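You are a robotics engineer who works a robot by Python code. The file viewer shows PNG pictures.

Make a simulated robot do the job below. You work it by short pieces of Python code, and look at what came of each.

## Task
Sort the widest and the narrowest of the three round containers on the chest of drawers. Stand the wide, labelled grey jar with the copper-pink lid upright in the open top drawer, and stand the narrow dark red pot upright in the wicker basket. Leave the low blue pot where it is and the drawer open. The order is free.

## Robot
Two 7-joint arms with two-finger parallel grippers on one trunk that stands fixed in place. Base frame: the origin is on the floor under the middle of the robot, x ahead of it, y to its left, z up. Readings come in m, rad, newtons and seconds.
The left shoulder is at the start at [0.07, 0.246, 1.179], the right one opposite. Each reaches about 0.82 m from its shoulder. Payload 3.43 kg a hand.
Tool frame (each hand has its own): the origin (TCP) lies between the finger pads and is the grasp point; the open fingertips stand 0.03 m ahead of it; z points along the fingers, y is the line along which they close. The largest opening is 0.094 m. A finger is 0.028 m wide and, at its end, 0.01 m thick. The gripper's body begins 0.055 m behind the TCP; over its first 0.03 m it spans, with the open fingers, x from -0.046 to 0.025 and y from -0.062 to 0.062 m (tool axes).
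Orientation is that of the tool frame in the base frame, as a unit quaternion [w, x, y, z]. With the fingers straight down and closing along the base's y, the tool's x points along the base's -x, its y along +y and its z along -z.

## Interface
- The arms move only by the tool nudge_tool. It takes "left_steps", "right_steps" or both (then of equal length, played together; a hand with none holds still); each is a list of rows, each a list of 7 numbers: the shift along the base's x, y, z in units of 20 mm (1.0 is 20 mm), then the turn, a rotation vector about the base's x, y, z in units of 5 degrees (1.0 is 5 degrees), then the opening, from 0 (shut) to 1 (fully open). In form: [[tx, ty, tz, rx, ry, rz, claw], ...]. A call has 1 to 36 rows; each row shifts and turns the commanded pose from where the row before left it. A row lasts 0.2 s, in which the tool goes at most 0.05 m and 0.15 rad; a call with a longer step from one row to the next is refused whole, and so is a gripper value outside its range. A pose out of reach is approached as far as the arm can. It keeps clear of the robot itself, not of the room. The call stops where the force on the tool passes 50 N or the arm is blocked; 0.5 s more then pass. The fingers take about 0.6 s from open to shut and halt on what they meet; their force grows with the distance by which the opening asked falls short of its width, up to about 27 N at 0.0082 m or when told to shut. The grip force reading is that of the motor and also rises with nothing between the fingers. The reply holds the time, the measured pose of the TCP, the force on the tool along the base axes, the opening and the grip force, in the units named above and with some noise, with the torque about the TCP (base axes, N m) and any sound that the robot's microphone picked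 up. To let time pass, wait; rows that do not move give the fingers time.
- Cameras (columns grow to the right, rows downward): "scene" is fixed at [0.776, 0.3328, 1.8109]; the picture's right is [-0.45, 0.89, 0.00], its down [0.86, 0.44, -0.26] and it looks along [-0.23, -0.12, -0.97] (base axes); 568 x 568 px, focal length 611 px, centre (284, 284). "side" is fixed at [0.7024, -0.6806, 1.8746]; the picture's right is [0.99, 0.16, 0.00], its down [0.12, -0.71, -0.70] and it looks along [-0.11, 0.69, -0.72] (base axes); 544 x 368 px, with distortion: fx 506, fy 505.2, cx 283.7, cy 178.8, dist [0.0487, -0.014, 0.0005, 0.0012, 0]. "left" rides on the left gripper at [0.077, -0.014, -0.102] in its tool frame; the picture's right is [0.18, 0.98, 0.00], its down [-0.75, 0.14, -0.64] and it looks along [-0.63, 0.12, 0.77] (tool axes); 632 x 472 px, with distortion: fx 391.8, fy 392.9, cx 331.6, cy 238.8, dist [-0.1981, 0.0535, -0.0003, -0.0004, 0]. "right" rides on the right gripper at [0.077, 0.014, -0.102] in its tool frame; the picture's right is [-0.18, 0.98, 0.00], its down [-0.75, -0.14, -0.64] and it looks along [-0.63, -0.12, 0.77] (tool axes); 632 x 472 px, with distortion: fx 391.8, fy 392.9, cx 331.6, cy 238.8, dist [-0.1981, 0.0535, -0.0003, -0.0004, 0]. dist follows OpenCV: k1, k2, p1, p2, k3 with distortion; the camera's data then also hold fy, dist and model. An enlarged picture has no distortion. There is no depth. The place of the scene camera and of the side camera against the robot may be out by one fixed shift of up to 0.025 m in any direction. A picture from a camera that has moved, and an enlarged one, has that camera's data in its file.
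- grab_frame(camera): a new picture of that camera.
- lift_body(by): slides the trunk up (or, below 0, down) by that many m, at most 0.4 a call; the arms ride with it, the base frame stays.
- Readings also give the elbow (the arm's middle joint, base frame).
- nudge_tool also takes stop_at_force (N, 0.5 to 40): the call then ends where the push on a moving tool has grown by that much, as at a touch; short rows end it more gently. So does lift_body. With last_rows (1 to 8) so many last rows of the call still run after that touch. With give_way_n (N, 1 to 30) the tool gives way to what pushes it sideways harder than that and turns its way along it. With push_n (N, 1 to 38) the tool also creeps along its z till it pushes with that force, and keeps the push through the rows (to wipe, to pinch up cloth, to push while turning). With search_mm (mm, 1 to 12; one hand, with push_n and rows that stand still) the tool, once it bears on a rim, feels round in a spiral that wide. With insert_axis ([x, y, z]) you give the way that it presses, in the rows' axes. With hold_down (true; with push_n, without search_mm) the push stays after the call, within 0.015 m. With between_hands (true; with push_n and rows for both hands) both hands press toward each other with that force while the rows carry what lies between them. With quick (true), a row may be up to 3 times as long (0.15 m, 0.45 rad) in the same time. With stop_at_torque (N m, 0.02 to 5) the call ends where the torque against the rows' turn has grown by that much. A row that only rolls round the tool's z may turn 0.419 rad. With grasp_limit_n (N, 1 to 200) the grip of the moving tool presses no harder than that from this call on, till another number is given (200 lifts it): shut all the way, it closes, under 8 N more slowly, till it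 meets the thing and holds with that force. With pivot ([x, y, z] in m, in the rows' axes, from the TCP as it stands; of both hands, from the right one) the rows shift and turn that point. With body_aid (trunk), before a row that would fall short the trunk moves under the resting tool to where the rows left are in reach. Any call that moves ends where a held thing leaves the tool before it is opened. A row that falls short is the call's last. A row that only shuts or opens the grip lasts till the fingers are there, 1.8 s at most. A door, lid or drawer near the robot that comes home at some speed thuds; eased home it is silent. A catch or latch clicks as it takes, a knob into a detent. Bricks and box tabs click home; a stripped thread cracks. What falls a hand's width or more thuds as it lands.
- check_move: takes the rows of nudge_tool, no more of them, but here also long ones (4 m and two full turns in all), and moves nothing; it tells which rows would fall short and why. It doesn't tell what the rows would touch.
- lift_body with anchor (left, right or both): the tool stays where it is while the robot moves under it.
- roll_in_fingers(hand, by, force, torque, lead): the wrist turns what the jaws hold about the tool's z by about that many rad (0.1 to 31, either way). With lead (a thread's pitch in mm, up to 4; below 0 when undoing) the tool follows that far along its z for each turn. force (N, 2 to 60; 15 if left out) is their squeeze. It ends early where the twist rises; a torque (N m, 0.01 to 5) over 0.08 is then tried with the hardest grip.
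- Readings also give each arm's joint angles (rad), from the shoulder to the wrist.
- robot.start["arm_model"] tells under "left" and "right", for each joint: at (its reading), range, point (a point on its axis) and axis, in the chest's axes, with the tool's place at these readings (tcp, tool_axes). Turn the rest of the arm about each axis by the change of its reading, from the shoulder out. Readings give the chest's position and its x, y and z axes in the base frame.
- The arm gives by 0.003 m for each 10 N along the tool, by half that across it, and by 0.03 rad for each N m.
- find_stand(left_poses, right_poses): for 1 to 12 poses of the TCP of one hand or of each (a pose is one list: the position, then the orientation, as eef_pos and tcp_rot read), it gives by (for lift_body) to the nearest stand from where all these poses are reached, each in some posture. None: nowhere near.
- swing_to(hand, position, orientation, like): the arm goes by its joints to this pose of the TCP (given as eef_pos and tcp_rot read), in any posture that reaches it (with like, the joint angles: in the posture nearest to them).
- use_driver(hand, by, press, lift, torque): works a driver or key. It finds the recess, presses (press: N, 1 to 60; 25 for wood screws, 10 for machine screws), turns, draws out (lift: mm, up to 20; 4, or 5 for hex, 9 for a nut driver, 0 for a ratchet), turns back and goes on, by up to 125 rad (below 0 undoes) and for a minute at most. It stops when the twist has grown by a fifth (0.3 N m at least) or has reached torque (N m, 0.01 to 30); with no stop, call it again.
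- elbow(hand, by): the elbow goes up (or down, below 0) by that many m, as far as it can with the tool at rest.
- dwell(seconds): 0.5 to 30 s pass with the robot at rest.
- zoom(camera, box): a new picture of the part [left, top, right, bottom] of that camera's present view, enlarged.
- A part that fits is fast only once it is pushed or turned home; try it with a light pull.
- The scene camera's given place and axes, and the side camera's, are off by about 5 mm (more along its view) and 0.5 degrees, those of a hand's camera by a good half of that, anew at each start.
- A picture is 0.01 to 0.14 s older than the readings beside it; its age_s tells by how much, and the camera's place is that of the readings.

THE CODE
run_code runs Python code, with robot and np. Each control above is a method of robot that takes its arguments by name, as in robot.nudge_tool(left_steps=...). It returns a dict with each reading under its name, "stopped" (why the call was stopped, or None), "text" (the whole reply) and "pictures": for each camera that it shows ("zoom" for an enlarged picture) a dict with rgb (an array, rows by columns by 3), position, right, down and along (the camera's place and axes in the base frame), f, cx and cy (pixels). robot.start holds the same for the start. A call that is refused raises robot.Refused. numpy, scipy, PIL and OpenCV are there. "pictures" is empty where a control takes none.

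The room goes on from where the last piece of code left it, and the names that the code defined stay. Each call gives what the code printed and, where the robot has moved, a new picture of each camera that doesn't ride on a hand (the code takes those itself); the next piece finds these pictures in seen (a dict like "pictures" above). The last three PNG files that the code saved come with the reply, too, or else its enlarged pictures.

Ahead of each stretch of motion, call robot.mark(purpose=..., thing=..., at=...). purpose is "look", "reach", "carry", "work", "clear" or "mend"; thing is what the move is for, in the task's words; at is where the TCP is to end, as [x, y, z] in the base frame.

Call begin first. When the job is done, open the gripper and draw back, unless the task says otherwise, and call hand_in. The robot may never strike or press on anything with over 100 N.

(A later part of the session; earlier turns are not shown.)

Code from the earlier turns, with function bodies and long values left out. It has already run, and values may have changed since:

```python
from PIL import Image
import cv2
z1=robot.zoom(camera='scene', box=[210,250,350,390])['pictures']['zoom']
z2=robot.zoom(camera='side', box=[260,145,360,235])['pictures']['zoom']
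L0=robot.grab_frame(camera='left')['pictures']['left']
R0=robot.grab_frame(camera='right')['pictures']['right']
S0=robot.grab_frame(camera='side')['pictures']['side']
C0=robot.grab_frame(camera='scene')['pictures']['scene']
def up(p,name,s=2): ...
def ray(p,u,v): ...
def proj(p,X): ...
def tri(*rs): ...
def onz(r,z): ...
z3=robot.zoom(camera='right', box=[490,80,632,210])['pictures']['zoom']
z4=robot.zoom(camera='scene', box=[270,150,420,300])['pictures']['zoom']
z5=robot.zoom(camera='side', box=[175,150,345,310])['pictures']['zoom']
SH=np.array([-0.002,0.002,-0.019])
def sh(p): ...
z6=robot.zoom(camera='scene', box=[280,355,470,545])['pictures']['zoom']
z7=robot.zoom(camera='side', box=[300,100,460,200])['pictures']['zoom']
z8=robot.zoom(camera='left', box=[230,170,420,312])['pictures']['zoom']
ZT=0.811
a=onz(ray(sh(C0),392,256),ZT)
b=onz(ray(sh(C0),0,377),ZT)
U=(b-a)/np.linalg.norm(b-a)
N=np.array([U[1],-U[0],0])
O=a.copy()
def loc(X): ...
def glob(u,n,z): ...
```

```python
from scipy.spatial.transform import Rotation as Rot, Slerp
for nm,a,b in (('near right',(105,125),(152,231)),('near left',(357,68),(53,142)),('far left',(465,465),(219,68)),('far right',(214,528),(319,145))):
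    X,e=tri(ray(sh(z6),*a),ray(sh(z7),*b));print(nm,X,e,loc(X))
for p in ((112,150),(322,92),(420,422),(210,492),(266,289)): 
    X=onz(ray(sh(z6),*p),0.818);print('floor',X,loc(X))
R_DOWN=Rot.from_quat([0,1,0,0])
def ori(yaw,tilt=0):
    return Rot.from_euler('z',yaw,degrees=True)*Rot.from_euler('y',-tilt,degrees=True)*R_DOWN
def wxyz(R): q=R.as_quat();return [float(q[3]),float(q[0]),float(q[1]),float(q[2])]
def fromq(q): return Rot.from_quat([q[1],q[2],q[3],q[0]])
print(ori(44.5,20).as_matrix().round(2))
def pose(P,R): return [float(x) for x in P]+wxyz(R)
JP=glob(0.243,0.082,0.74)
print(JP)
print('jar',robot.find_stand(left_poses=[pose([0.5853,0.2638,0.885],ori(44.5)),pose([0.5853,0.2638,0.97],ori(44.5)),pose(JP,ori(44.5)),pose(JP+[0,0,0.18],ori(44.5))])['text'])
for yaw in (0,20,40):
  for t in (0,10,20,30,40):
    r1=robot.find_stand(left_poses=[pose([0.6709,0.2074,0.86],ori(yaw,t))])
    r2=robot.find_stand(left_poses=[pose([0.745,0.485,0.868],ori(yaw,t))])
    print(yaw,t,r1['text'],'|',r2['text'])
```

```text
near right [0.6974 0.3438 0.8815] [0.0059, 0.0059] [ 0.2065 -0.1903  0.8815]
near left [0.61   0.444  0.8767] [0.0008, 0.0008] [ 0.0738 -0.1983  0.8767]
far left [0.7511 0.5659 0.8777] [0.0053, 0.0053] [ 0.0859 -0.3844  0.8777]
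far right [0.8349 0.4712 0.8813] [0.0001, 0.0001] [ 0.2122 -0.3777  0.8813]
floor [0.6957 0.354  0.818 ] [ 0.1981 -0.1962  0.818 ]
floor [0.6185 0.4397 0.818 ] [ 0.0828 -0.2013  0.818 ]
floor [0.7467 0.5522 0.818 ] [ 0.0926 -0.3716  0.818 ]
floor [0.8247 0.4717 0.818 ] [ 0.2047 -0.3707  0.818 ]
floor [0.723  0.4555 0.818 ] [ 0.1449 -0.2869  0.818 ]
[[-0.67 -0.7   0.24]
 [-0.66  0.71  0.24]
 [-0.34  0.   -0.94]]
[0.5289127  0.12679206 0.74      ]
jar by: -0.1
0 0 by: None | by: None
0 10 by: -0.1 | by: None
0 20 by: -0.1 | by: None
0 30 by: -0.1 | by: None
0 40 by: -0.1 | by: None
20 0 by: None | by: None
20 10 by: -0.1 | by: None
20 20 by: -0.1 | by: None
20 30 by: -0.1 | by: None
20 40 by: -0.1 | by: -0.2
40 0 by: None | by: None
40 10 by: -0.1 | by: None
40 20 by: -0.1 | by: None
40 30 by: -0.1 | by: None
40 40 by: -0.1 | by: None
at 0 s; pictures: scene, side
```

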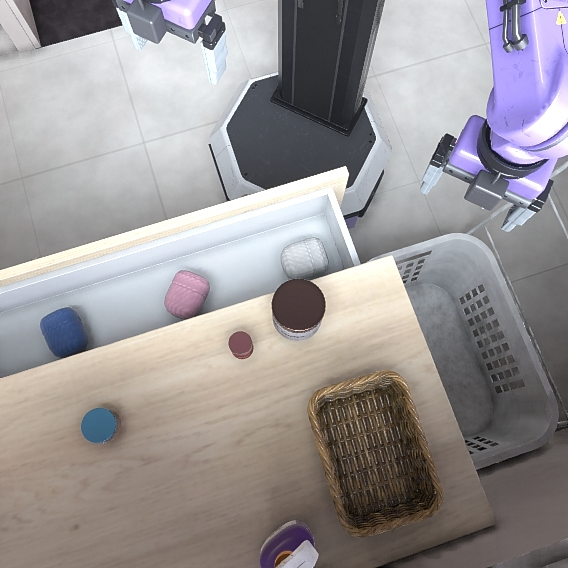

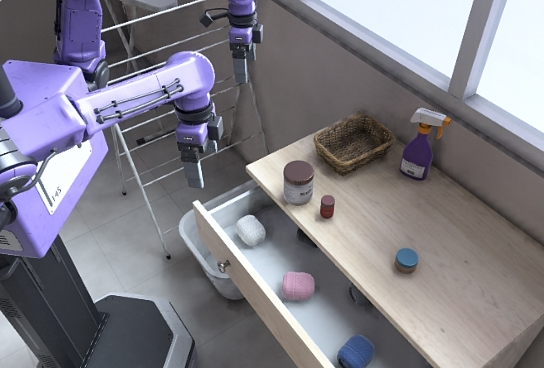

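```python
AM=robot.start['arm_model']
def fk(h,q,chest=np.array([0.0004,-0.0005,1.1796])):
    m=AM[h];R=Rot.identity();t=np.zeros(3);pts=[]
    for i in range(7):
        p=np.array(m['point'][i]);a=np.array(m['axis'][i]);a=a/np.linalg.norm(a)
        pts.append(R.apply(p)+t+chest)
        Ri=Rot.from_rotvec(a*(q[i]-m['at'][i]));ti=p-Ri.apply(p)
        t=R.apply(ti)+t;R=R*Ri
    return R.apply(m['tcp'])+t+chest,R*Rot.from_matrix(np.array(m['tool_axes']).T),np.array(pts)
q=np.array(AM['left']['at'])
for e in (0.035,0.15,0.25,0.35,0.5,0.7,0.9):
    q[3]=e;_,_,p=fk('left',q);print(e,np.linalg.norm(p[5]-p[1]))
for n in (-0.25,-0.27,-0.287):
  X=glob(0.143,n,0.868)
  for yaw in (10,25,44):
    s=''
    for t in (20,25,30,35,40):
        W=X-0.19*ori(yaw,t).apply([0,0,1])
        r2=robot.find_stand(left_poses=[pose(X,ori(yaw,t)),pose(X+[0,0,0.09],ori(yaw,t))])
        s+=f" | t{t} {np.hypot(W[0]-.07,W[1]-.246):.3f} {r2['text']}"
    print(n,X.round(3),yaw,s)
z9=robot.zoom(camera='side', box=[180,0,300,95])['pictures']['zoom'];up(z9,'z9.png')
z10=robot.zoom(camera='scene', box=[408,90,568,250])['pictures']['zoom'];up(z10,'z10.png',1)
```

```text
0.035 0.6249355746229499
0.15 0.6266873203577511
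0.25 0.6265354133386926
0.35 0.6248254630641651
0.5 0.6193497788154875
0.7 0.606669251818785
0.9 0.5879622647074264
-0.25 [0.695 0.431 0.868] 10  | t20 0.588 by: -0.1 | t25 0.572 by: -0.1 | t30 0.558 by: -0.1 | t35 0.544 by: -0.1 | t40 0.531 by: -0.1
-0.25 [0.695 0.431 0.868] 25  | t20 0.588 by: -0.1 | t25 0.573 by: -0.1 | t30 0.558 by: -0.1 | t35 0.545 by: -0.1 | t40 0.532 by: -0.1
-0.25 [0.695 0.431 0.868] 44  | t20 0.595 by: None | t25 0.582 by: -0.1 | t30 0.570 by: -0.1 | t35 0.558 by: -0.1 | t40 0.547 by: -0.1
-0.27 [0.71  0.445 0.868] 10  | t20 0.605 by: None | t25 0.590 by: -0.1 | t30 0.576 by: -0.1 | t35 0.562 by: -0.1 | t40 0.549 by: -0.1
-0.27 [0.71  0.445 0.868] 25  | t20 0.606 by: None | t25 0.590 by: -0.1 | t30 0.576 by: -0.1 | t35 0.562 by: -0.1 | t40 0.549 by: -0.1
-0.27 [0.71  0.445 0.868] 44  | t20 0.613 by: None | t25 0.599 by: None | t30 0.587 by: -0.1 | t35 0.575 by: -0.1 | t40 0.563 by: -0.1
-0.287 [0.722 0.457 0.868] 10  | t20 0.621 by: None | t25 0.606 by: None | t30 0.591 by: -0.1 | t35 0.577 by: -0.1 | t40 0.564 by: -0.1
-0.287 [0.722 0.457 0.868] 25  | t20 0.621 by: None | t25 0.605 by: None | t30 0.591 by: -0.1 | t35 0.577 by: -0.1 | t40 0.564 by: -0.1
-0.287 [0.722 0.457 0.868] 44  | t20 0.627 by: None | t25 0.614 by: None | t30 0.601 by: None | t35 0.589 by: -0.1 | t40 0.578 by: -0.1
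at 0 s; pictures: scene, side, z9.png, z10.png
```

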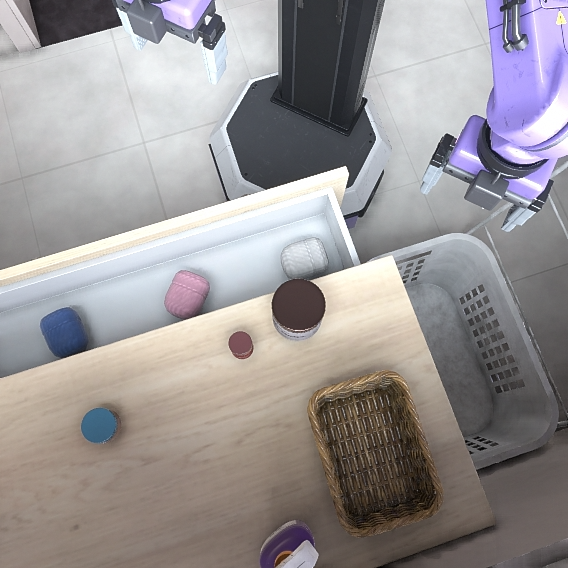

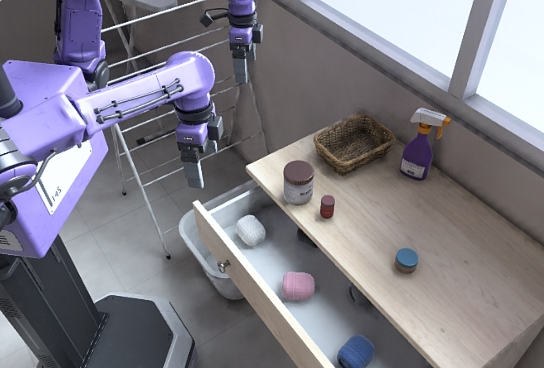

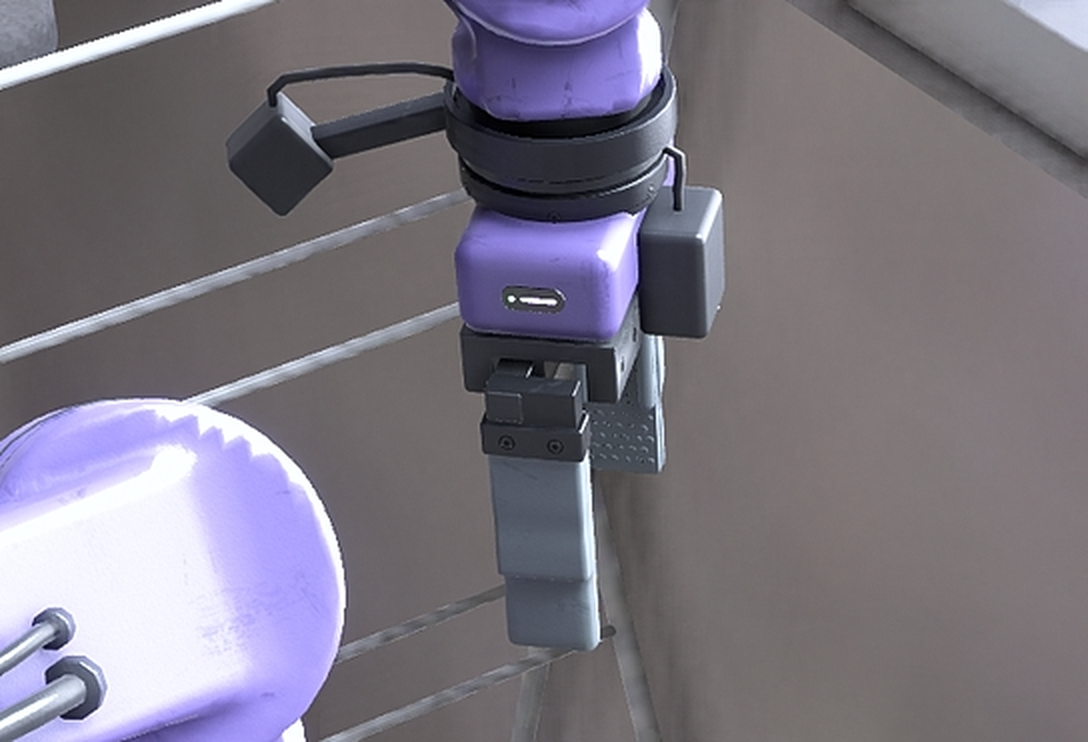

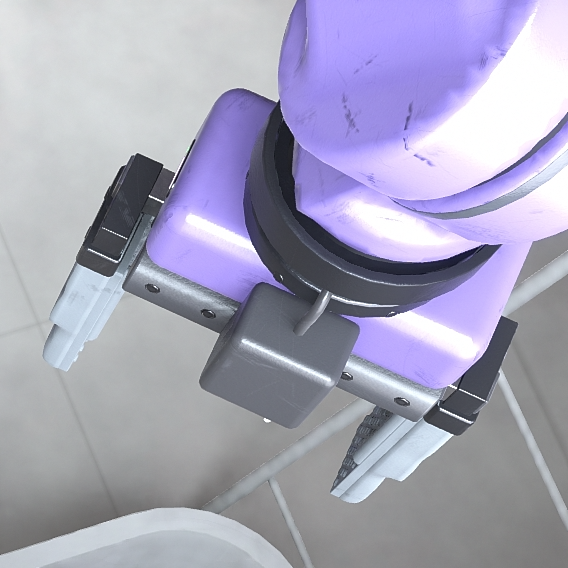

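```python
from scipy.interpolate import BSpline
def ease(s): return 0.5-0.5*np.cos(np.pi*s)
def curve(pts,n,ez=ease):
    pts=np.array(pts,float);k=min(2,len(pts)-1)
    t=np.r_[[0]*k,np.linspace(0,1,len(pts)-k+1),[1]*k]
    X=BSpline(t,pts,k)(np.linspace(0,1,600))
    L=np.r_[0,np.cumsum(np.linalg.norm(np.diff(X,axis=0),axis=1))]
    s=ez(np.linspace(0,1,n+1))
    return np.c_[[np.interp(s*L[-1],L,X[:,i]) for i in range(3)]].T,s
def mkrows(pts,Ra,Rb,n,g,g1=None,rwin=(0,1),gwin=(0,1),ez=ease):
    P,s=curve(pts,n,ez)
    rv=(Rb*Ra.inv()).as_rotvec()
    sr=np.clip((s-rwin[0])/(rwin[1]-rwin[0]),0,1);sg=np.clip((s-gwin[0])/(gwin[1]-gwin[0]),0,1)
    g1=g if g1 is None else g1
    return [[float(x) for x in np.r_[(P[i+1]-P[i])/0.02,np.degrees(rv*(sr[i+1]-sr[i]))/5,g+(g1-g)*sg[i+1]]] for i in range(n)]
def leg(Pa,Ra,Pb,Rb,g=1): return [float(x) for x in np.r_[(np.array(Pb)-Pa)/0.02,np.degrees((Rb*Ra.inv()).as_rotvec())/5,g]]
P0=np.array(robot.start['left_eef_pos']);JAR=np.array([0.5853,0.2638,0.888])
for yaw in (44.5,30):
    RJ=ori(yaw)
    W=[(P0,R_DOWN),(JAR+[0,0,0.09],RJ),(JAR,RJ),(JAR+[0,0,0.03],RJ),(JP+[0,0,0.18],RJ),(JP,RJ),(JP+[0,0,0.18],RJ)]
    r=robot.check_move(left_steps=[leg(*W[i],*W[i+1]) for i in range(len(W)-1)]);print(yaw,r['text'])
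```

```text
44.5 every row is in reach
30 every row is in reach
at 0 s; pictures: scene, side
```

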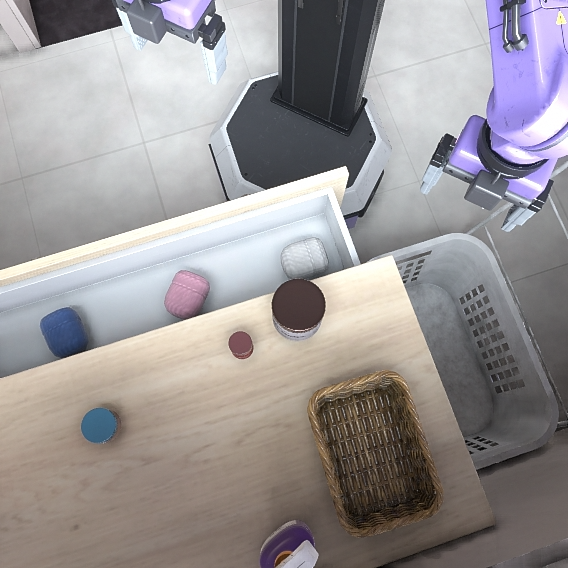

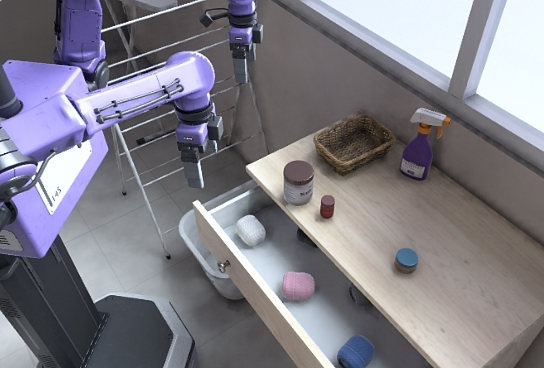

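```python
RJ=ori(44.5);POT=np.array([0.6709,0.2074,0.858])
for (y1,y2,t,n) in ((10,25,28,-0.265),(25,25,28,-0.265),(35,35,30,-0.265),(30,30,30,-0.28),(44,44,32,-0.265)):
    B=glob(0.143,n,0.866)
    W=[(P0,R_DOWN),(JAR+[0,0,0.09],RJ),(JAR,RJ),(JAR+[0,0,0.03],RJ),(JP+[0,0,0.18],RJ),(JP,RJ),(JP+[0,0,0.14],RJ),
       (POT-0.08*ori(y1,t).apply([0,0,1]),ori(y1,t)),(POT,ori(y1,t)),(POT+[0,0,0.105],ori(y1,t)),(B+[0,0,0.1],ori(y2,t)),(B,ori(y2,t))]
    r=robot.check_move(left_steps=[leg(*W[i],*W[i+1]) for i in range(len(W)-1)]);print(y1,y2,t,n,r['text'])
```

```text
10 25 28 -0.265 every row is in reach
25 25 28 -0.265 every row is in reach
35 35 30 -0.265 every row is in reach
30 30 30 -0.28 every row is in reach
44 44 32 -0.265 left hand would fall short: row 7 (row 7: the arm would meet the robot's body; short by 0.01 m and 0.052 rad; another posture of the arm reaches the last pose; with body_aid the robot looks for a place from which the rows are in reach)
at 0 s; pictures: scene, side
```

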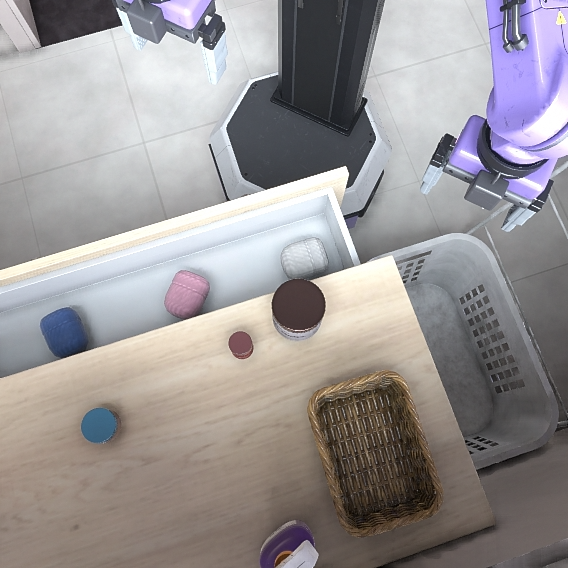

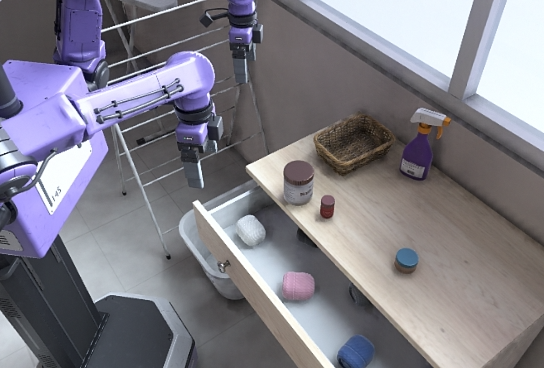

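```python
cmd={'P':P0.copy(),'R':R_DOWN}
def run(rows,**kw):
    r=robot.nudge_tool(left_steps=rows,**kw)
    if r['stopped'] is None:
        for w in rows:
            cmd['P']=cmd['P']+np.array(w[:3])*0.02;cmd['R']=Rot.from_rotvec(np.radians(np.array(w[3:6])*5))*cmd['R']
    else:
        cmd['P']=np.array(r['left_eef_pos']);cmd['R']=fromq(r['left_tcp_rot'])
    print(r['text']);print('cmd',cmd['P'].round(4),'rot err deg',np.degrees((fromq(r['left_tcp_rot'])*cmd['R'].inv()).as_rotvec()).round(2))
    return r
PRE=np.array([JAR[0],JAR[1],0.968])
rows=mkrows([P0,PRE+[0,0,0.09],PRE],R_DOWN,RJ,12,1.0,rwin=(0,0.9))
c=robot.check_move(left_steps=rows)['text'];print(c)
if c.startswith('every'):
    robot.mark(purpose='reach',thing='the wide grey jar with the copper-pink lid',at=[float(x) for x in JAR])
    r=run(rows)
    L1=robot.grab_frame(camera='left')['pictures']['left']
    def circ(c,rad,n=48): a=np.linspace(0,2*np.pi,n,endpoint=False);return np.array(c)+rad*np.c_[np.cos(a),np.sin(a),0*a]
    def ov(p,sets,name,s=2):
        img=cv2.resize(p['rgb'],None,fx=s,fy=s,interpolation=cv2.INTER_CUBIC)
        for X in sets:
            for u,v in proj(p,X): 
                if abs(u)<5000 and abs(v)<5000: cv2.circle(img,(int(round(s*u)),int(round(s*v))),2,(0,255,0),-1)
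        Image.fromarray(img).save(name)
    ov(L1,[circ([0.5853,0.2638,0.9128],0.039),circ([0.5853,0.2638,0.811],0.039)],'L1.png')
```

```text
every row is in reach
time_s: 3.1
left_eef_pos: [0.5865, 0.2622, 0.967]
left_tcp_rot: [0.0, -0.38, 0.925, 0.001]
left_contact_force: [0.1, -0.1, -0.1]
left_wrist_torque: [-0.01, -0.01, -0.04]
left_width: 0.0941
left_gripper_force: 0.1
left_joint angles: [2.253, -0.188, -0.25, 1.398, 0.682, -1.075, 0.81]
left_elbow: [0.3101, 0.1976, 1.3371]
right_eef_pos: [0.423, 0.0134, 1.1762]
right_tcp_rot: [0.0, 0.0, 1.0, -0.001]
right_contact_force: [-0.4, 0.4, 0.1]
right_wrist_torque: [0.0, -0.01, -0.04]
right_width: 0.0939
right_gripper_force: 0.0
right_joint angles: [2.527, 0.173, 1.051, 1.607, 2.026, 1.646, -2.566]
right_elbow: [0.2467, -0.2737, 1.4075]
left joints allow a turn about the tool's z of: [4.712, -1.571]
trunk travel left (down, up): [-0.759, 0.081]
chest position: [0.0005, -0.0004, 1.1793]
chest axes: [[1.0, 0.0, -0.0002], [0.0, 1.0, -0.0002], [0.0002, 0.0002, 1.0]]
cmd [0.5853 0.2638 0.968 ] rot err deg [0.11 0.04 0.17]
at 3 s; pictures: scene, side, L1.png
```

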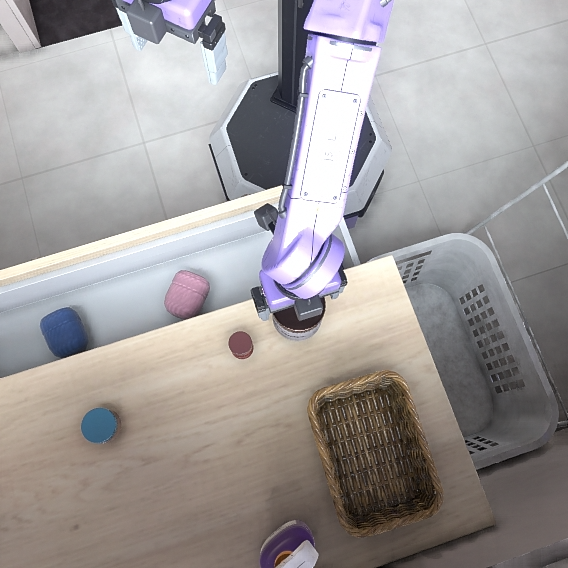

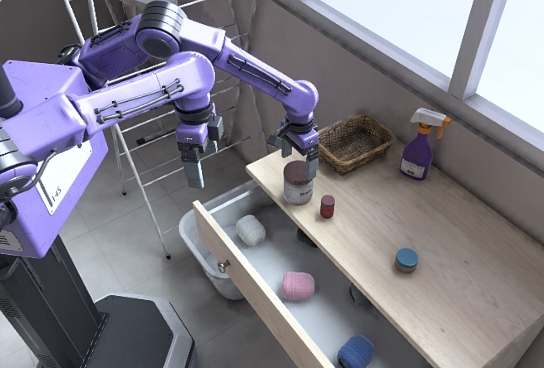

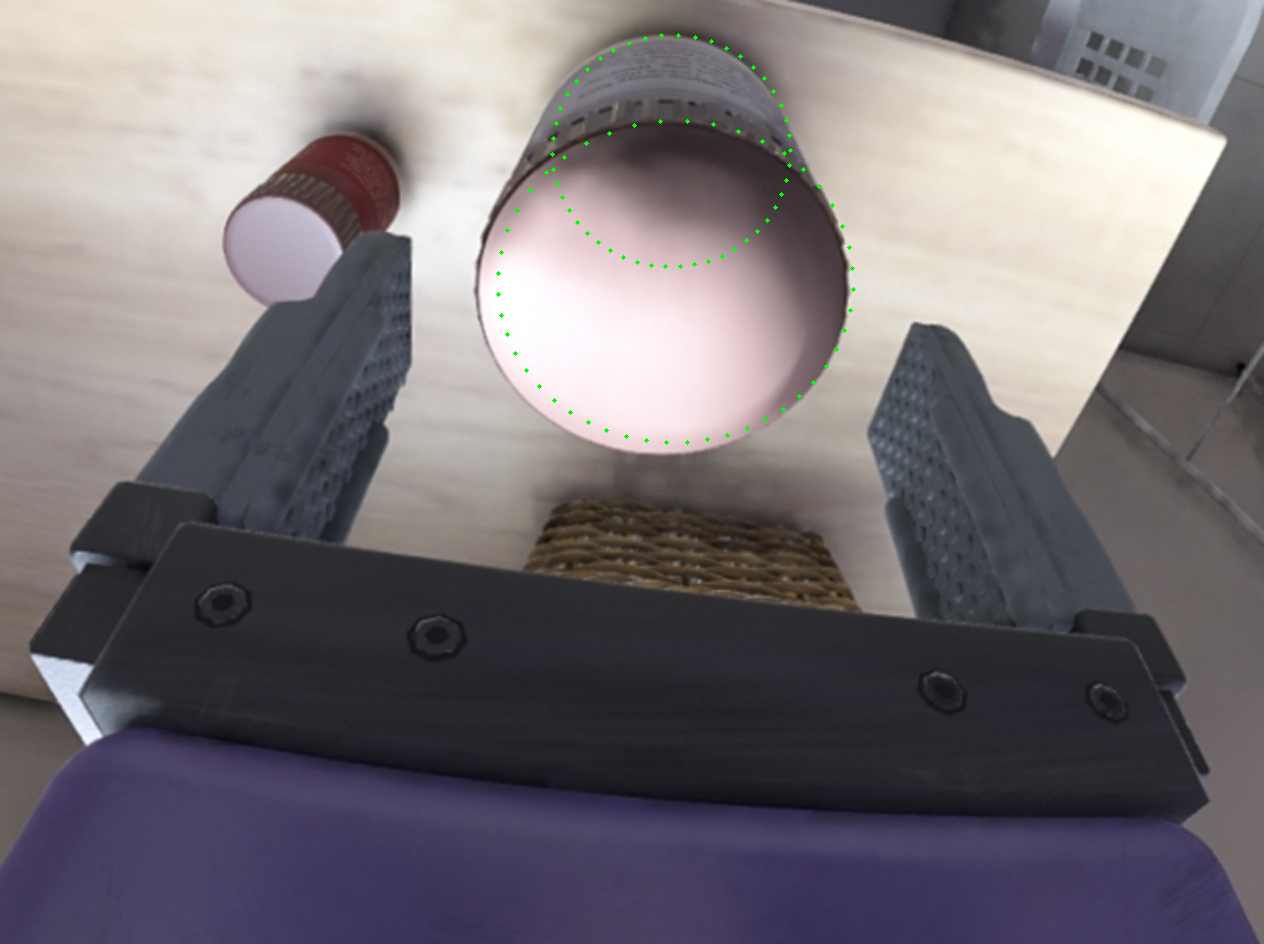

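```python
Pm=np.array(r['left_eef_pos']);Rm=fromq(r['left_tcp_rot'])
for px in ((411,238),(411,362),(913,324),(868,434)):
    X=onz(ray(L1,px[0]/2,px[1]/2),Pm[2]-0.03);print('tip',Rm.inv().apply(X-Pm).round(4))
def fitc(p,px,z,s=2):
    X=np.array([onz(ray(p,u/s,v/s),z)[:2] for u,v in px])
    A=np.c_[2*X,np.ones(len(X))];c=np.linalg.lstsq(A,(X**2).sum(1),rcond=None)[0];rad=np.sqrt(c[2]+c[0]**2+c[1]**2)
    return c[:2].round(4),round(rad,4),np.std(np.linalg.norm(X-c[:2],axis=1)).round(5)
px=[(478,290),(660,454),(849,285),(670,122),(540,166),(790,170),(530,401),(790,406)]
for z in (0.910,0.913,0.916):
    c=fitc(L1,px,z);print(z,c,Rm.inv().apply(np.r_[c[0],z]-Pm).round(4))
pp=[(224,243),(238,207),(272,195),(315,210),(341,247),(240,283),(268,305)]
for z in (0.872,0.875,0.878): print('pot',z,fitc(L1,pp,z))
print('corner',onz(ray(L1,613,68),0.811))
```

```text
tip [ 0.0161 -0.0498  0.0299]
tip [-0.0103 -0.0498  0.0299]
tip [0.0161 0.0449 0.0301]
tip [-0.0107  0.0451  0.0301]
0.91 (array([0.5895, 0.2651]), np.float64(0.0413), np.float64(0.00029)) [-0.0041 -0.0002  0.057 ]
0.913 (array([0.5886, 0.2638]), np.float64(0.0406), np.float64(0.00028)) [-0.0026 -0.0004  0.054 ]
0.916 (array([0.5877, 0.2625]), np.float64(0.0398), np.float64(0.00028)) [-0.001  -0.0007  0.051 ]
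pot 0.872 (array([0.6766, 0.2059]), np.float64(0.0177), np.float64(6e-05))
pot 0.875 (array([0.6746, 0.2057]), np.float64(0.0174), np.float64(7e-05))
pot 0.878 (array([0.6726, 0.2056]), np.float64(0.0171), np.float64(7e-05))
corner [0.4146 0.3585 0.811 ]
at 3 s; pictures: none, as the robot has not moved
```

```python
JAR=np.array([0.5865,0.266,0.888])
robot.mark(purpose='reach',thing='the wide grey jar with the copper-pink lid',at=[float(x) for x in JAR])
rows=mkrows([cmd['P'],JAR+[0,0,0.05],JAR],RJ,RJ,7,1.0)
r=run(rows)
if r['stopped'] is None and np.linalg.norm(r['left_contact_force'])<3:
    r=run([[0,0,0,0,0,0,0.0]])
    L2=robot.grab_frame(camera='left')['pictures']['left'];up(L2,'L2.png')
    zz=robot.zoom(camera='side', box=[250,125,370,235])['pictures']['zoom'];up(zz,'zz.png')
```

```text
time_s: 5.3
left_eef_pos: [0.5862, 0.2656, 0.889]
left_tcp_rot: [0.0, -0.38, 0.925, 0.001]
left_contact_force: [-1.0, -0.1, -0.8]
left_wrist_torque: [0.0, 0.0, 0.02]
left_width: 0.0941
left_gripper_force: 0.2
left_joint angles: [2.075, -0.164, -0.243, 1.34, 0.656, -0.923, 0.75]
left_elbow: [0.3355, 0.2049, 1.2905]
right_eef_pos: [0.4229, 0.0133, 1.1762]
right_tcp_rot: [0.0, 0.0, 1.0, -0.001]
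right_contact_force: [0.5, 0.1, -0.4]
right_wrist_torque: [-0.01, 0.02, -0.02]
right_width: 0.0939
right_gripper_force: 0.1
right_joint angles: [2.527, 0.173, 1.051, 1.607, 2.026, 1.646, -2.566]
right_elbow: [0.2467, -0.2737, 1.4075]
left joints allow a turn about the tool's z of: [4.712, -2.443]
trunk travel left (down, up): [-0.759, 0.081]
chest position: [0.0005, -0.0005, 1.1793]
chest axes: [[1.0, 0.0, -0.0002], [0.0, 1.0, -0.0001], [0.0002, 0.0001, 1.0]]
cmd [0.5865 0.266  0.888 ] rot err deg [0.11 0.04 0.17]
time_s: 6.2
left_eef_pos: [0.5866, 0.2658, 0.8895]
left_tcp_rot: [0.0, -0.38, 0.925, 0.001]
left_contact_force: [0.0, 0.4, 0.9]
left_mean force: [0.05, -0.13, -0.13]
left_wrist_torque: [0.04, 0.01, -0.02]
left_width: 0.0803
left_gripper_force: 26.8
left_joint angles: [2.075, -0.162, -0.243, 1.339, 0.654, -0.927, 0.752]
left_elbow: [0.3355, 0.2049, 1.2905]
right_eef_pos: [0.423, 0.0134, 1.1762]
right_tcp_rot: [0.0, 0.0, 1.0, -0.001]
right_contact_force: [0.2, -0.3, 0.9]
right_mean force: [-0.12, 0.16, -0.15]
right_wrist_torque: [0.01, 0.0, 0.04]
right_width: 0.0939
right_gripper_force: 0.1
right_joint angles: [2.527, 0.173, 1.051, 1.607, 2.026, 1.646, -2.566]
right_elbow: [0.2467, -0.2737, 1.4075]
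left joints allow a turn about the tool's z of: [4.712, -2.443]
trunk travel left (down, up): [-0.759, 0.081]
chest position: [0.0007, -0.0005, 1.1793]
chest axes: [[1.0, 0.0, -0.0003], [0.0, 1.0, -0.0001], [0.0003, 0.0001, 1.0]]
cmd [0.5865 0.266  0.888 ] rot err deg [0.11 0.04 0.17]
at 6 s; pictures: scene, side, L2.png, zz.png
```

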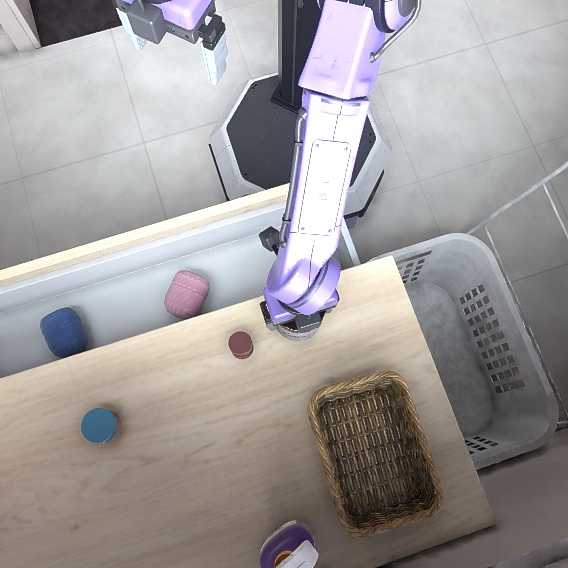

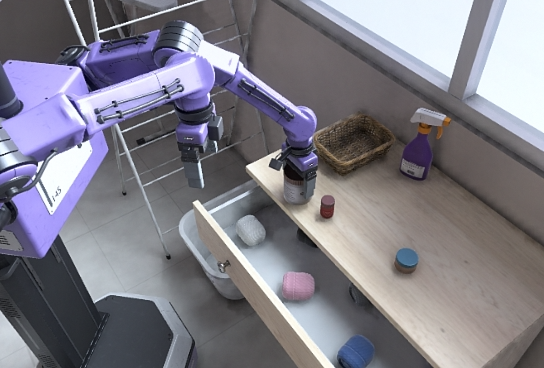

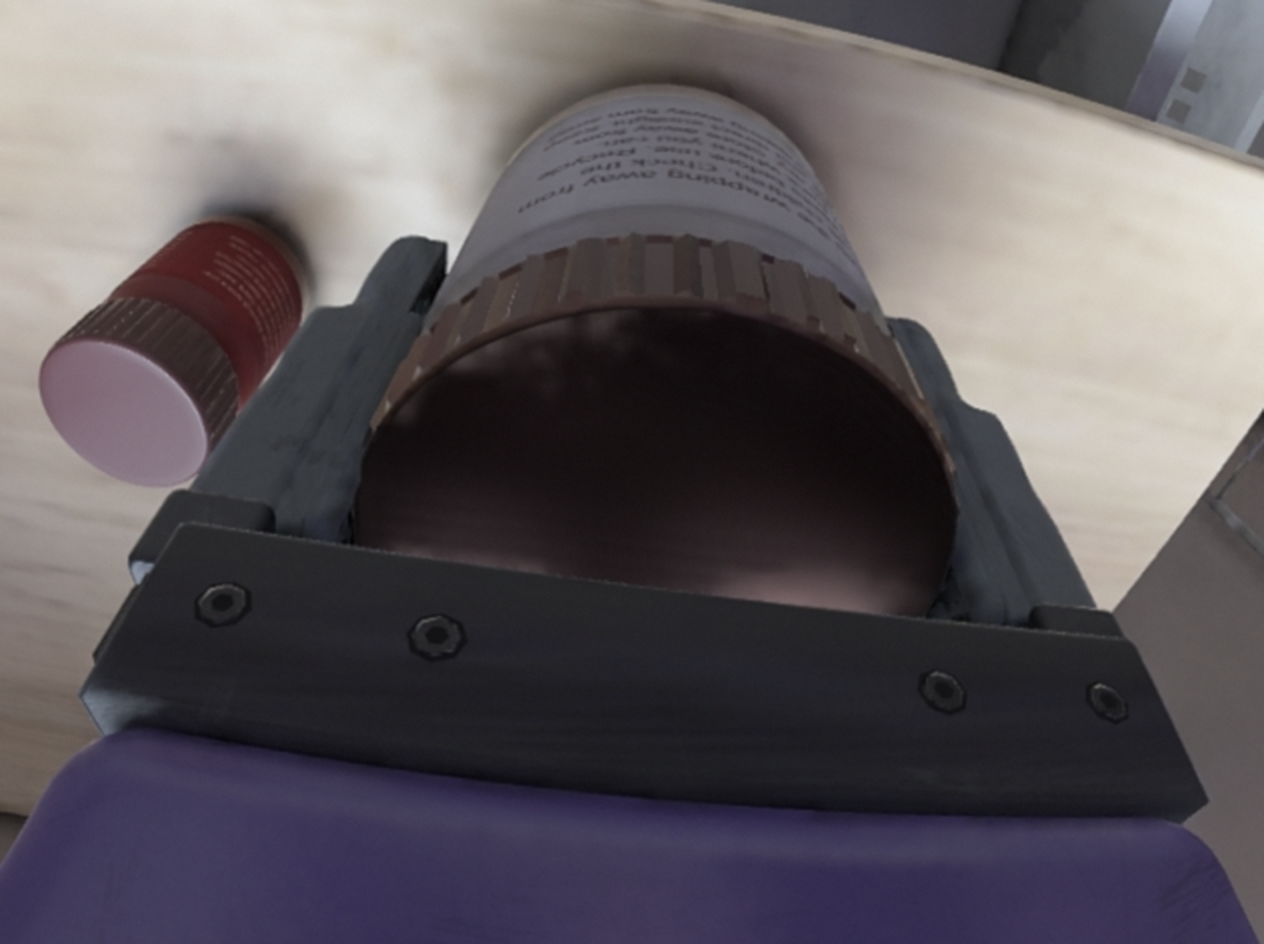

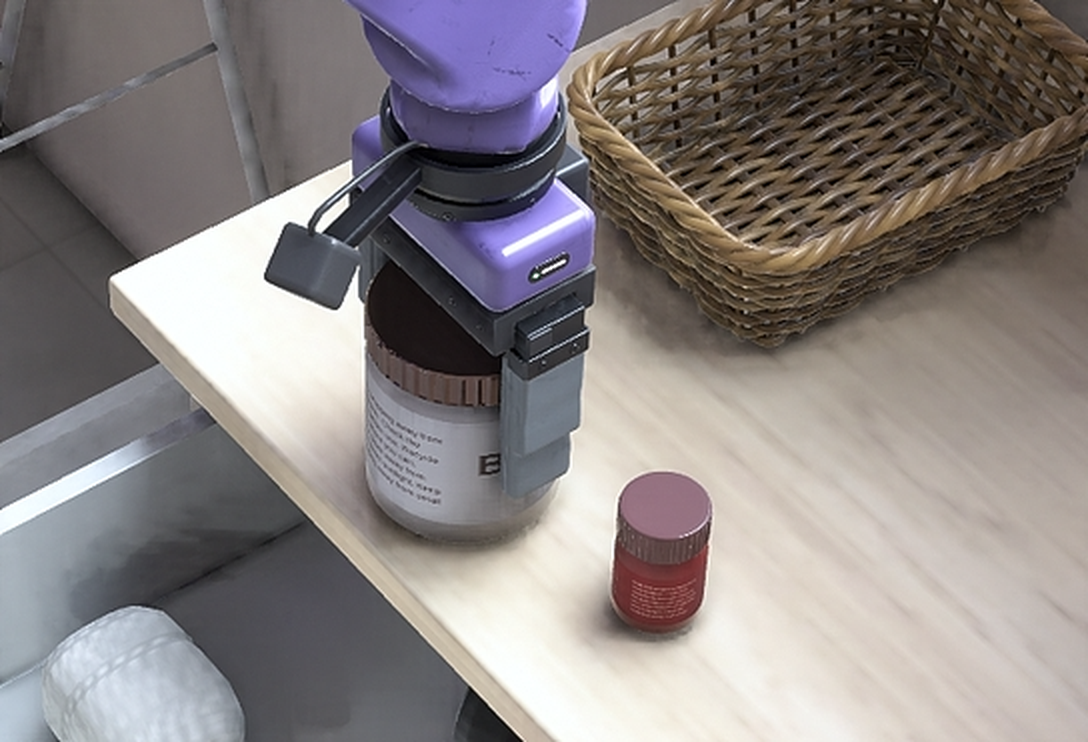

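```python
print([loc(onz(ray(sh(C0),*p),0.69)) for p in ((281,258),(210,286))])
JP=glob(0.244,0.082,0.754)
def at(P,z): return np.array([P[0],P[1],z])
pts=[cmd['P'],at(cmd['P'],0.930),at(JP,0.930),at(JP,0.86),JP]
rows=mkrows(pts,RJ,RJ,17,0.0)
print(np.array([loc(x) for x in curve(pts,17)[0]]))
c=robot.check_move(left_steps=rows)['text'];print(c)
if c.startswith('every'):
    robot.mark(purpose='carry',thing='the wide grey jar, into the open top drawer',at=[float(x) for x in at(JP,0.738)])
    r=run(rows)
    L3=robot.grab_frame(camera='left')['pictures']['left'];up(L3,'L3.png')
    zz=robot.zoom(camera='side', box=[195,175,355,315])['pictures']['zoom'];up(zz,'zz.png')
```

```text
[array([0.1682, 0.0893, 0.69  ]), array([0.3108, 0.0774, 0.69  ])]
[[ 0.1842 -0.0567  0.888 ]
 [ 0.1842 -0.0566  0.8908]
 [ 0.1848 -0.0553  0.899 ]
 [ 0.1873 -0.0494  0.9108]
 [ 0.1932 -0.0358  0.9214]
 [ 0.2017 -0.016   0.9277]
 [ 0.2119  0.0076  0.9299]
 [ 0.2232  0.0337  0.929 ]
 [ 0.2347  0.0605  0.9231]
 [ 0.2435  0.0808  0.9036]
 [ 0.244   0.082   0.8739]
 [ 0.244   0.082   0.8455]
 [ 0.244   0.082   0.8196]
 [ 0.244   0.082   0.7971]
 [ 0.244   0.082   0.7787]
 [ 0.244   0.082   0.7651]
 [ 0.244   0.082   0.7568]
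 [ 0.244   0.082   0.754 ]]
every row is in reach
time_s: 10.2
left_eef_pos: [0.5295, 0.1246, 0.7517]
left_tcp_rot: [0.0, -0.38, 0.925, 0.001]
left_contact_force: [0.1, -0.2, -0.9]
left_wrist_torque: [0.04, 0.02, 0.02]
left_width: 0.0803
left_gripper_force: 27.4
left_joint angles: [1.824, -0.26, 0.054, 1.314, 0.166, -0.581, 1.178]
left_elbow: [0.3474, 0.1716, 1.2196]
right_eef_pos: [0.423, 0.0133, 1.1762]
right_tcp_rot: [0.0, 0.0, 1.0, -0.001]
right_contact_force: [-0.3, -0.2, 0.2]
right_wrist_torque: [0.01, 0.02, 0.01]
right_width: 0.0939
right_gripper_force: 0.1
right_joint angles: [2.527, 0.173, 1.051, 1.607, 2.026, 1.646, -2.564]
right_elbow: [0.2467, -0.2737, 1.4075]
left joints allow a turn about the tool's z of: [5.061, -1.047]
trunk travel left (down, up): [-0.759, 0.081]
chest position: [0.0006, -0.0005, 1.1796]
chest axes: [[1.0, 0.0, -0.0003], [0.0, 1.0, -0.0001], [0.0003, 0.0001, 1.0]]
cmd [0.5296 0.1261 0.754 ] rot err deg [0.11 0.04 0.17]
at 10 s; pictures: scene, side, L3.png, zz.png
```

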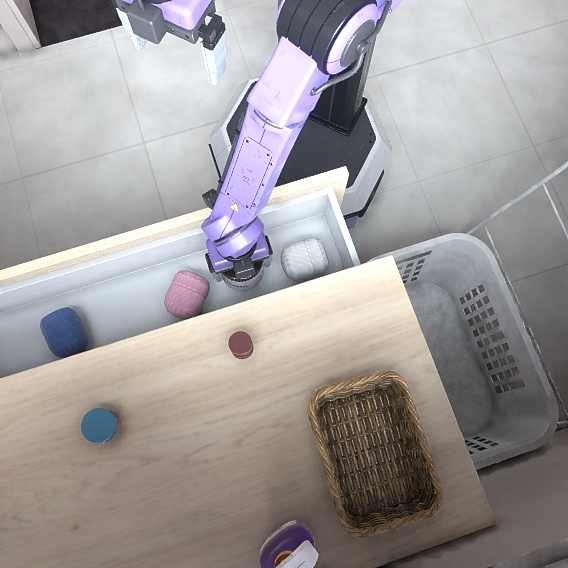

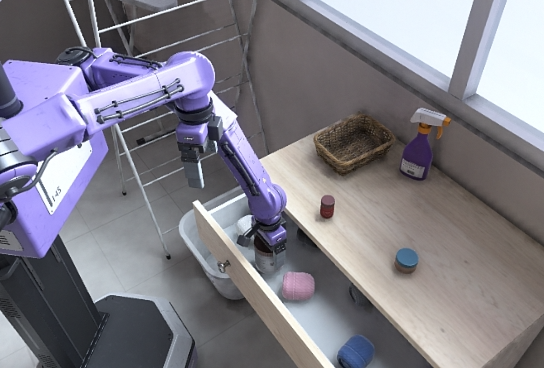

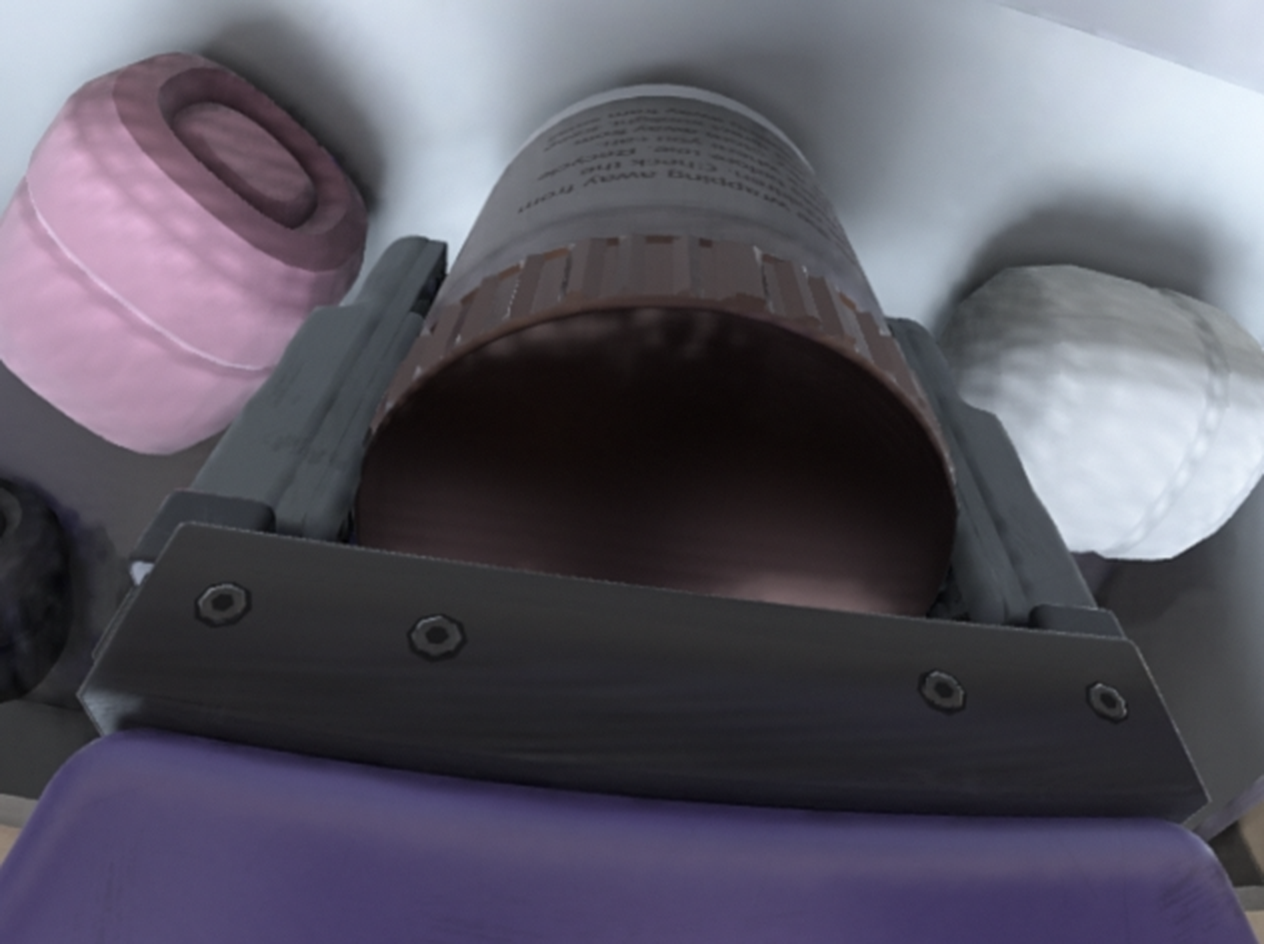

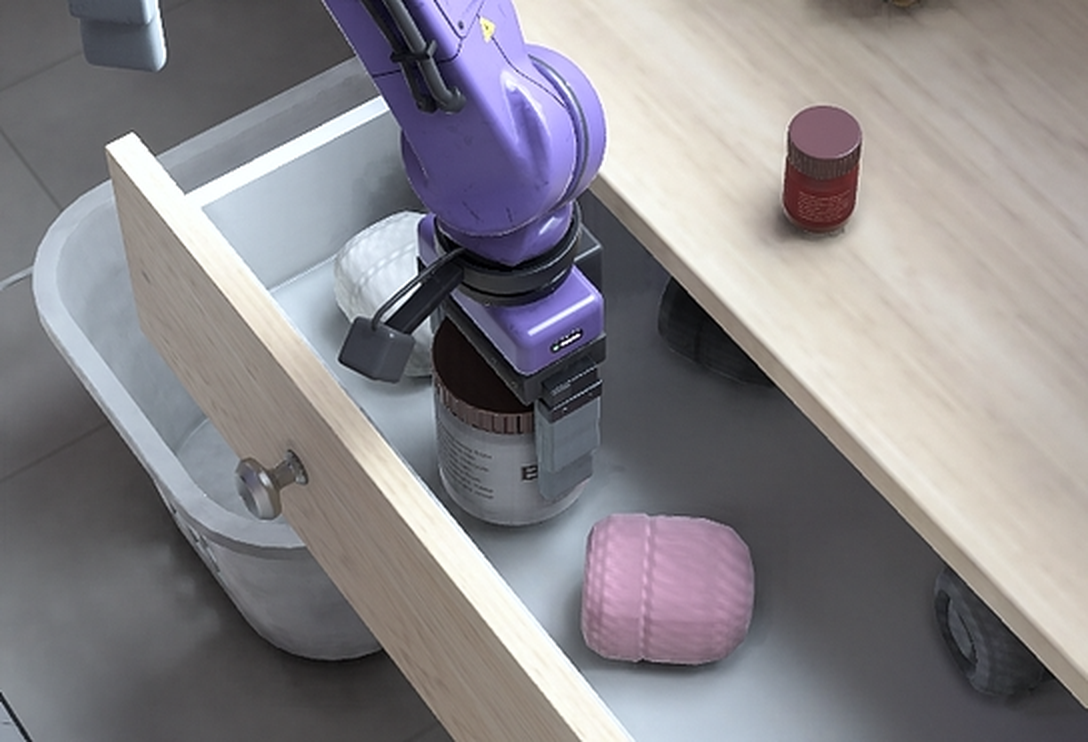

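```python
r=run([[0,0,-0.125,0,0,0,0]]*12,stop_at_force=3)
```

```text
time_s: 12.4
left_eef_pos: [0.5296, 0.125, 0.7368]
left_tcp_rot: [0.0, -0.38, 0.925, 0.001]
left_contact_force: [0.8, 0.1, 0.0]
left_wrist_torque: [0.0, 0.02, 0.0]
left_width: 0.0803
left_gripper_force: 27.1
left_joint angles: [1.77, -0.262, 0.042, 1.265, 0.164, -0.576, 1.178]
left_elbow: [0.3509, 0.1677, 1.2072]
right_eef_pos: [0.4229, 0.0132, 1.1761]
right_tcp_rot: [0.0, 0.0, 1.0, -0.001]
right_contact_force: [0.1, 0.2, -0.6]
right_wrist_torque: [-0.01, -0.01, -0.04]
right_width: 0.0939
right_gripper_force: 0.0
right_joint angles: [2.527, 0.173, 1.051, 1.607, 2.026, 1.646, -2.566]
right_elbow: [0.2467, -0.2737, 1.4075]
left joints allow a turn about the tool's z of: [5.061, -1.222]
trunk travel left (down, up): [-0.759, 0.081]
chest position: [0.0005, -0.0006, 1.1796]
chest axes: [[1.0, 0.0, -0.0002], [0.0, 1.0, 0.0], [0.0002, 0.0, 1.0]]
stopped in row 9 (left hand): the force on the tool changed by as much as was asked; the commanded pose now lies on the row's line, as far along as the tool got
cmd [0.5296 0.125  0.7368] rot err deg [0. 0. 0.]
at 12 s; pictures: scene, side
```

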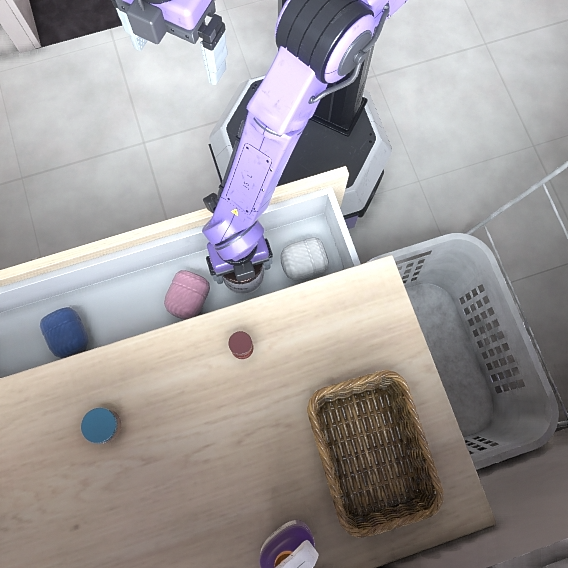

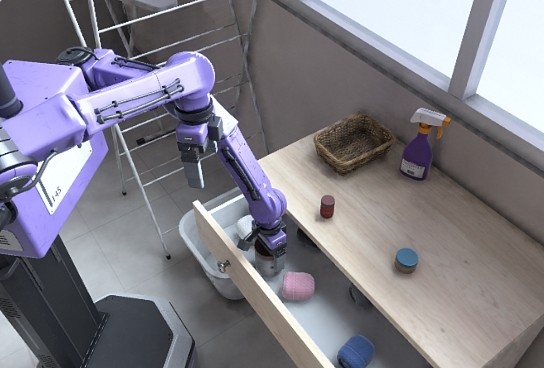

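```python
pp2=[(40,380),(55,347),(90,337),(150,358),(195,405),(209,447),(195,475),(157,486),(100,468),(56,425)]
CORR=RJ.apply([-0.0028,0.0024,0])
for z in (0.872,0.875,0.878):
    a=fitc(L1,pp,z);b=fitc(L2,pp2,z)
    print(z,a,b,'corr',(b[0]+CORR[:2]).round(4),'scene',onz(ray(sh(z1),122.5,376.5),z)[:2],'side',onz(ray(sh(z2),346.5,226),z)[:2])
RP=ori(28,28);AX=RP.apply([0,0,1])
POT=np.array([0.674,0.208,0.860]);PP=POT-0.07*AX
Pc=cmd['P']
up_rows=mkrows([Pc,at(Pc,0.83),at(Pc,0.925),PP],cmd['R'],RP,15,1.0,0.72,rwin=(0.36,0.97),gwin=(0.45,0.9))
print(np.array([loc(x) for x in curve([Pc,at(Pc,0.83),at(Pc,0.925),PP],15)[0]]))
for n in (-0.265,-0.275,-0.285):
    B=glob(0.143,n,0.864)
    W=[(PP,RP),(POT,RP),(POT+[0,0,0.105],RP),(B+[0,0,0.1],RP),(B,RP)]
    print(n,robot.check_move(left_steps=up_rows+[leg(*W[i],*W[i+1]) for i in range(len(W)-1)])['text'])
```

```text
0.872 (array([0.6766, 0.2059]), np.float64(0.0177), np.float64(6e-05)) (array([0.6796, 0.2062]), np.float64(0.0184), np.float64(0.00029)) corr [0.6799 0.2099] scene [0.6694 0.2072] side [0.6721 0.2089]
0.875 (array([0.6746, 0.2057]), np.float64(0.0174), np.float64(7e-05)) (array([0.6762, 0.206 ]), np.float64(0.018), np.float64(0.00025)) corr [0.6765 0.2097] scene [0.6697 0.2076] side [0.6722 0.2062]
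0.878 (array([0.6726, 0.2056]), np.float64(0.0171), np.float64(7e-05)) (array([0.6727, 0.2058]), np.float64(0.0175), np.float64(0.00024)) corr [0.673  0.2095] scene [0.6701 0.208 ] side [0.6722 0.2035]
[[ 2.448e-01  8.280e-02  7.368e-01]
 [ 2.448e-01  8.280e-02  7.400e-01]
 [ 2.448e-01  8.280e-02  7.495e-01]
 [ 2.448e-01  8.280e-02  7.649e-01]
 [ 2.448e-01  8.280e-02  7.854e-01]
 [ 2.448e-01  8.280e-02  8.102e-01]
 [ 2.448e-01  8.280e-02  8.383e-01]
 [ 2.448e-01  8.280e-02  8.683e-01]
 [ 2.466e-01  7.550e-02  8.972e-01]
 [ 2.529e-01  5.070e-02  9.122e-01]
 [ 2.596e-01  2.420e-02  9.185e-01]
 [ 2.656e-01  2.000e-04  9.210e-01]
 [ 2.707e-01 -1.970e-02  9.219e-01]
 [ 2.744e-01 -3.460e-02  9.220e-01]
 [ 2.768e-01 -4.380e-02  9.219e-01]
 [ 2.775e-01 -4.690e-02  9.218e-01]]
-0.265 every row is in reach
-0.275 every row is in reach
-0.285 every row is in reach
at 12 s; pictures: scene, side
```

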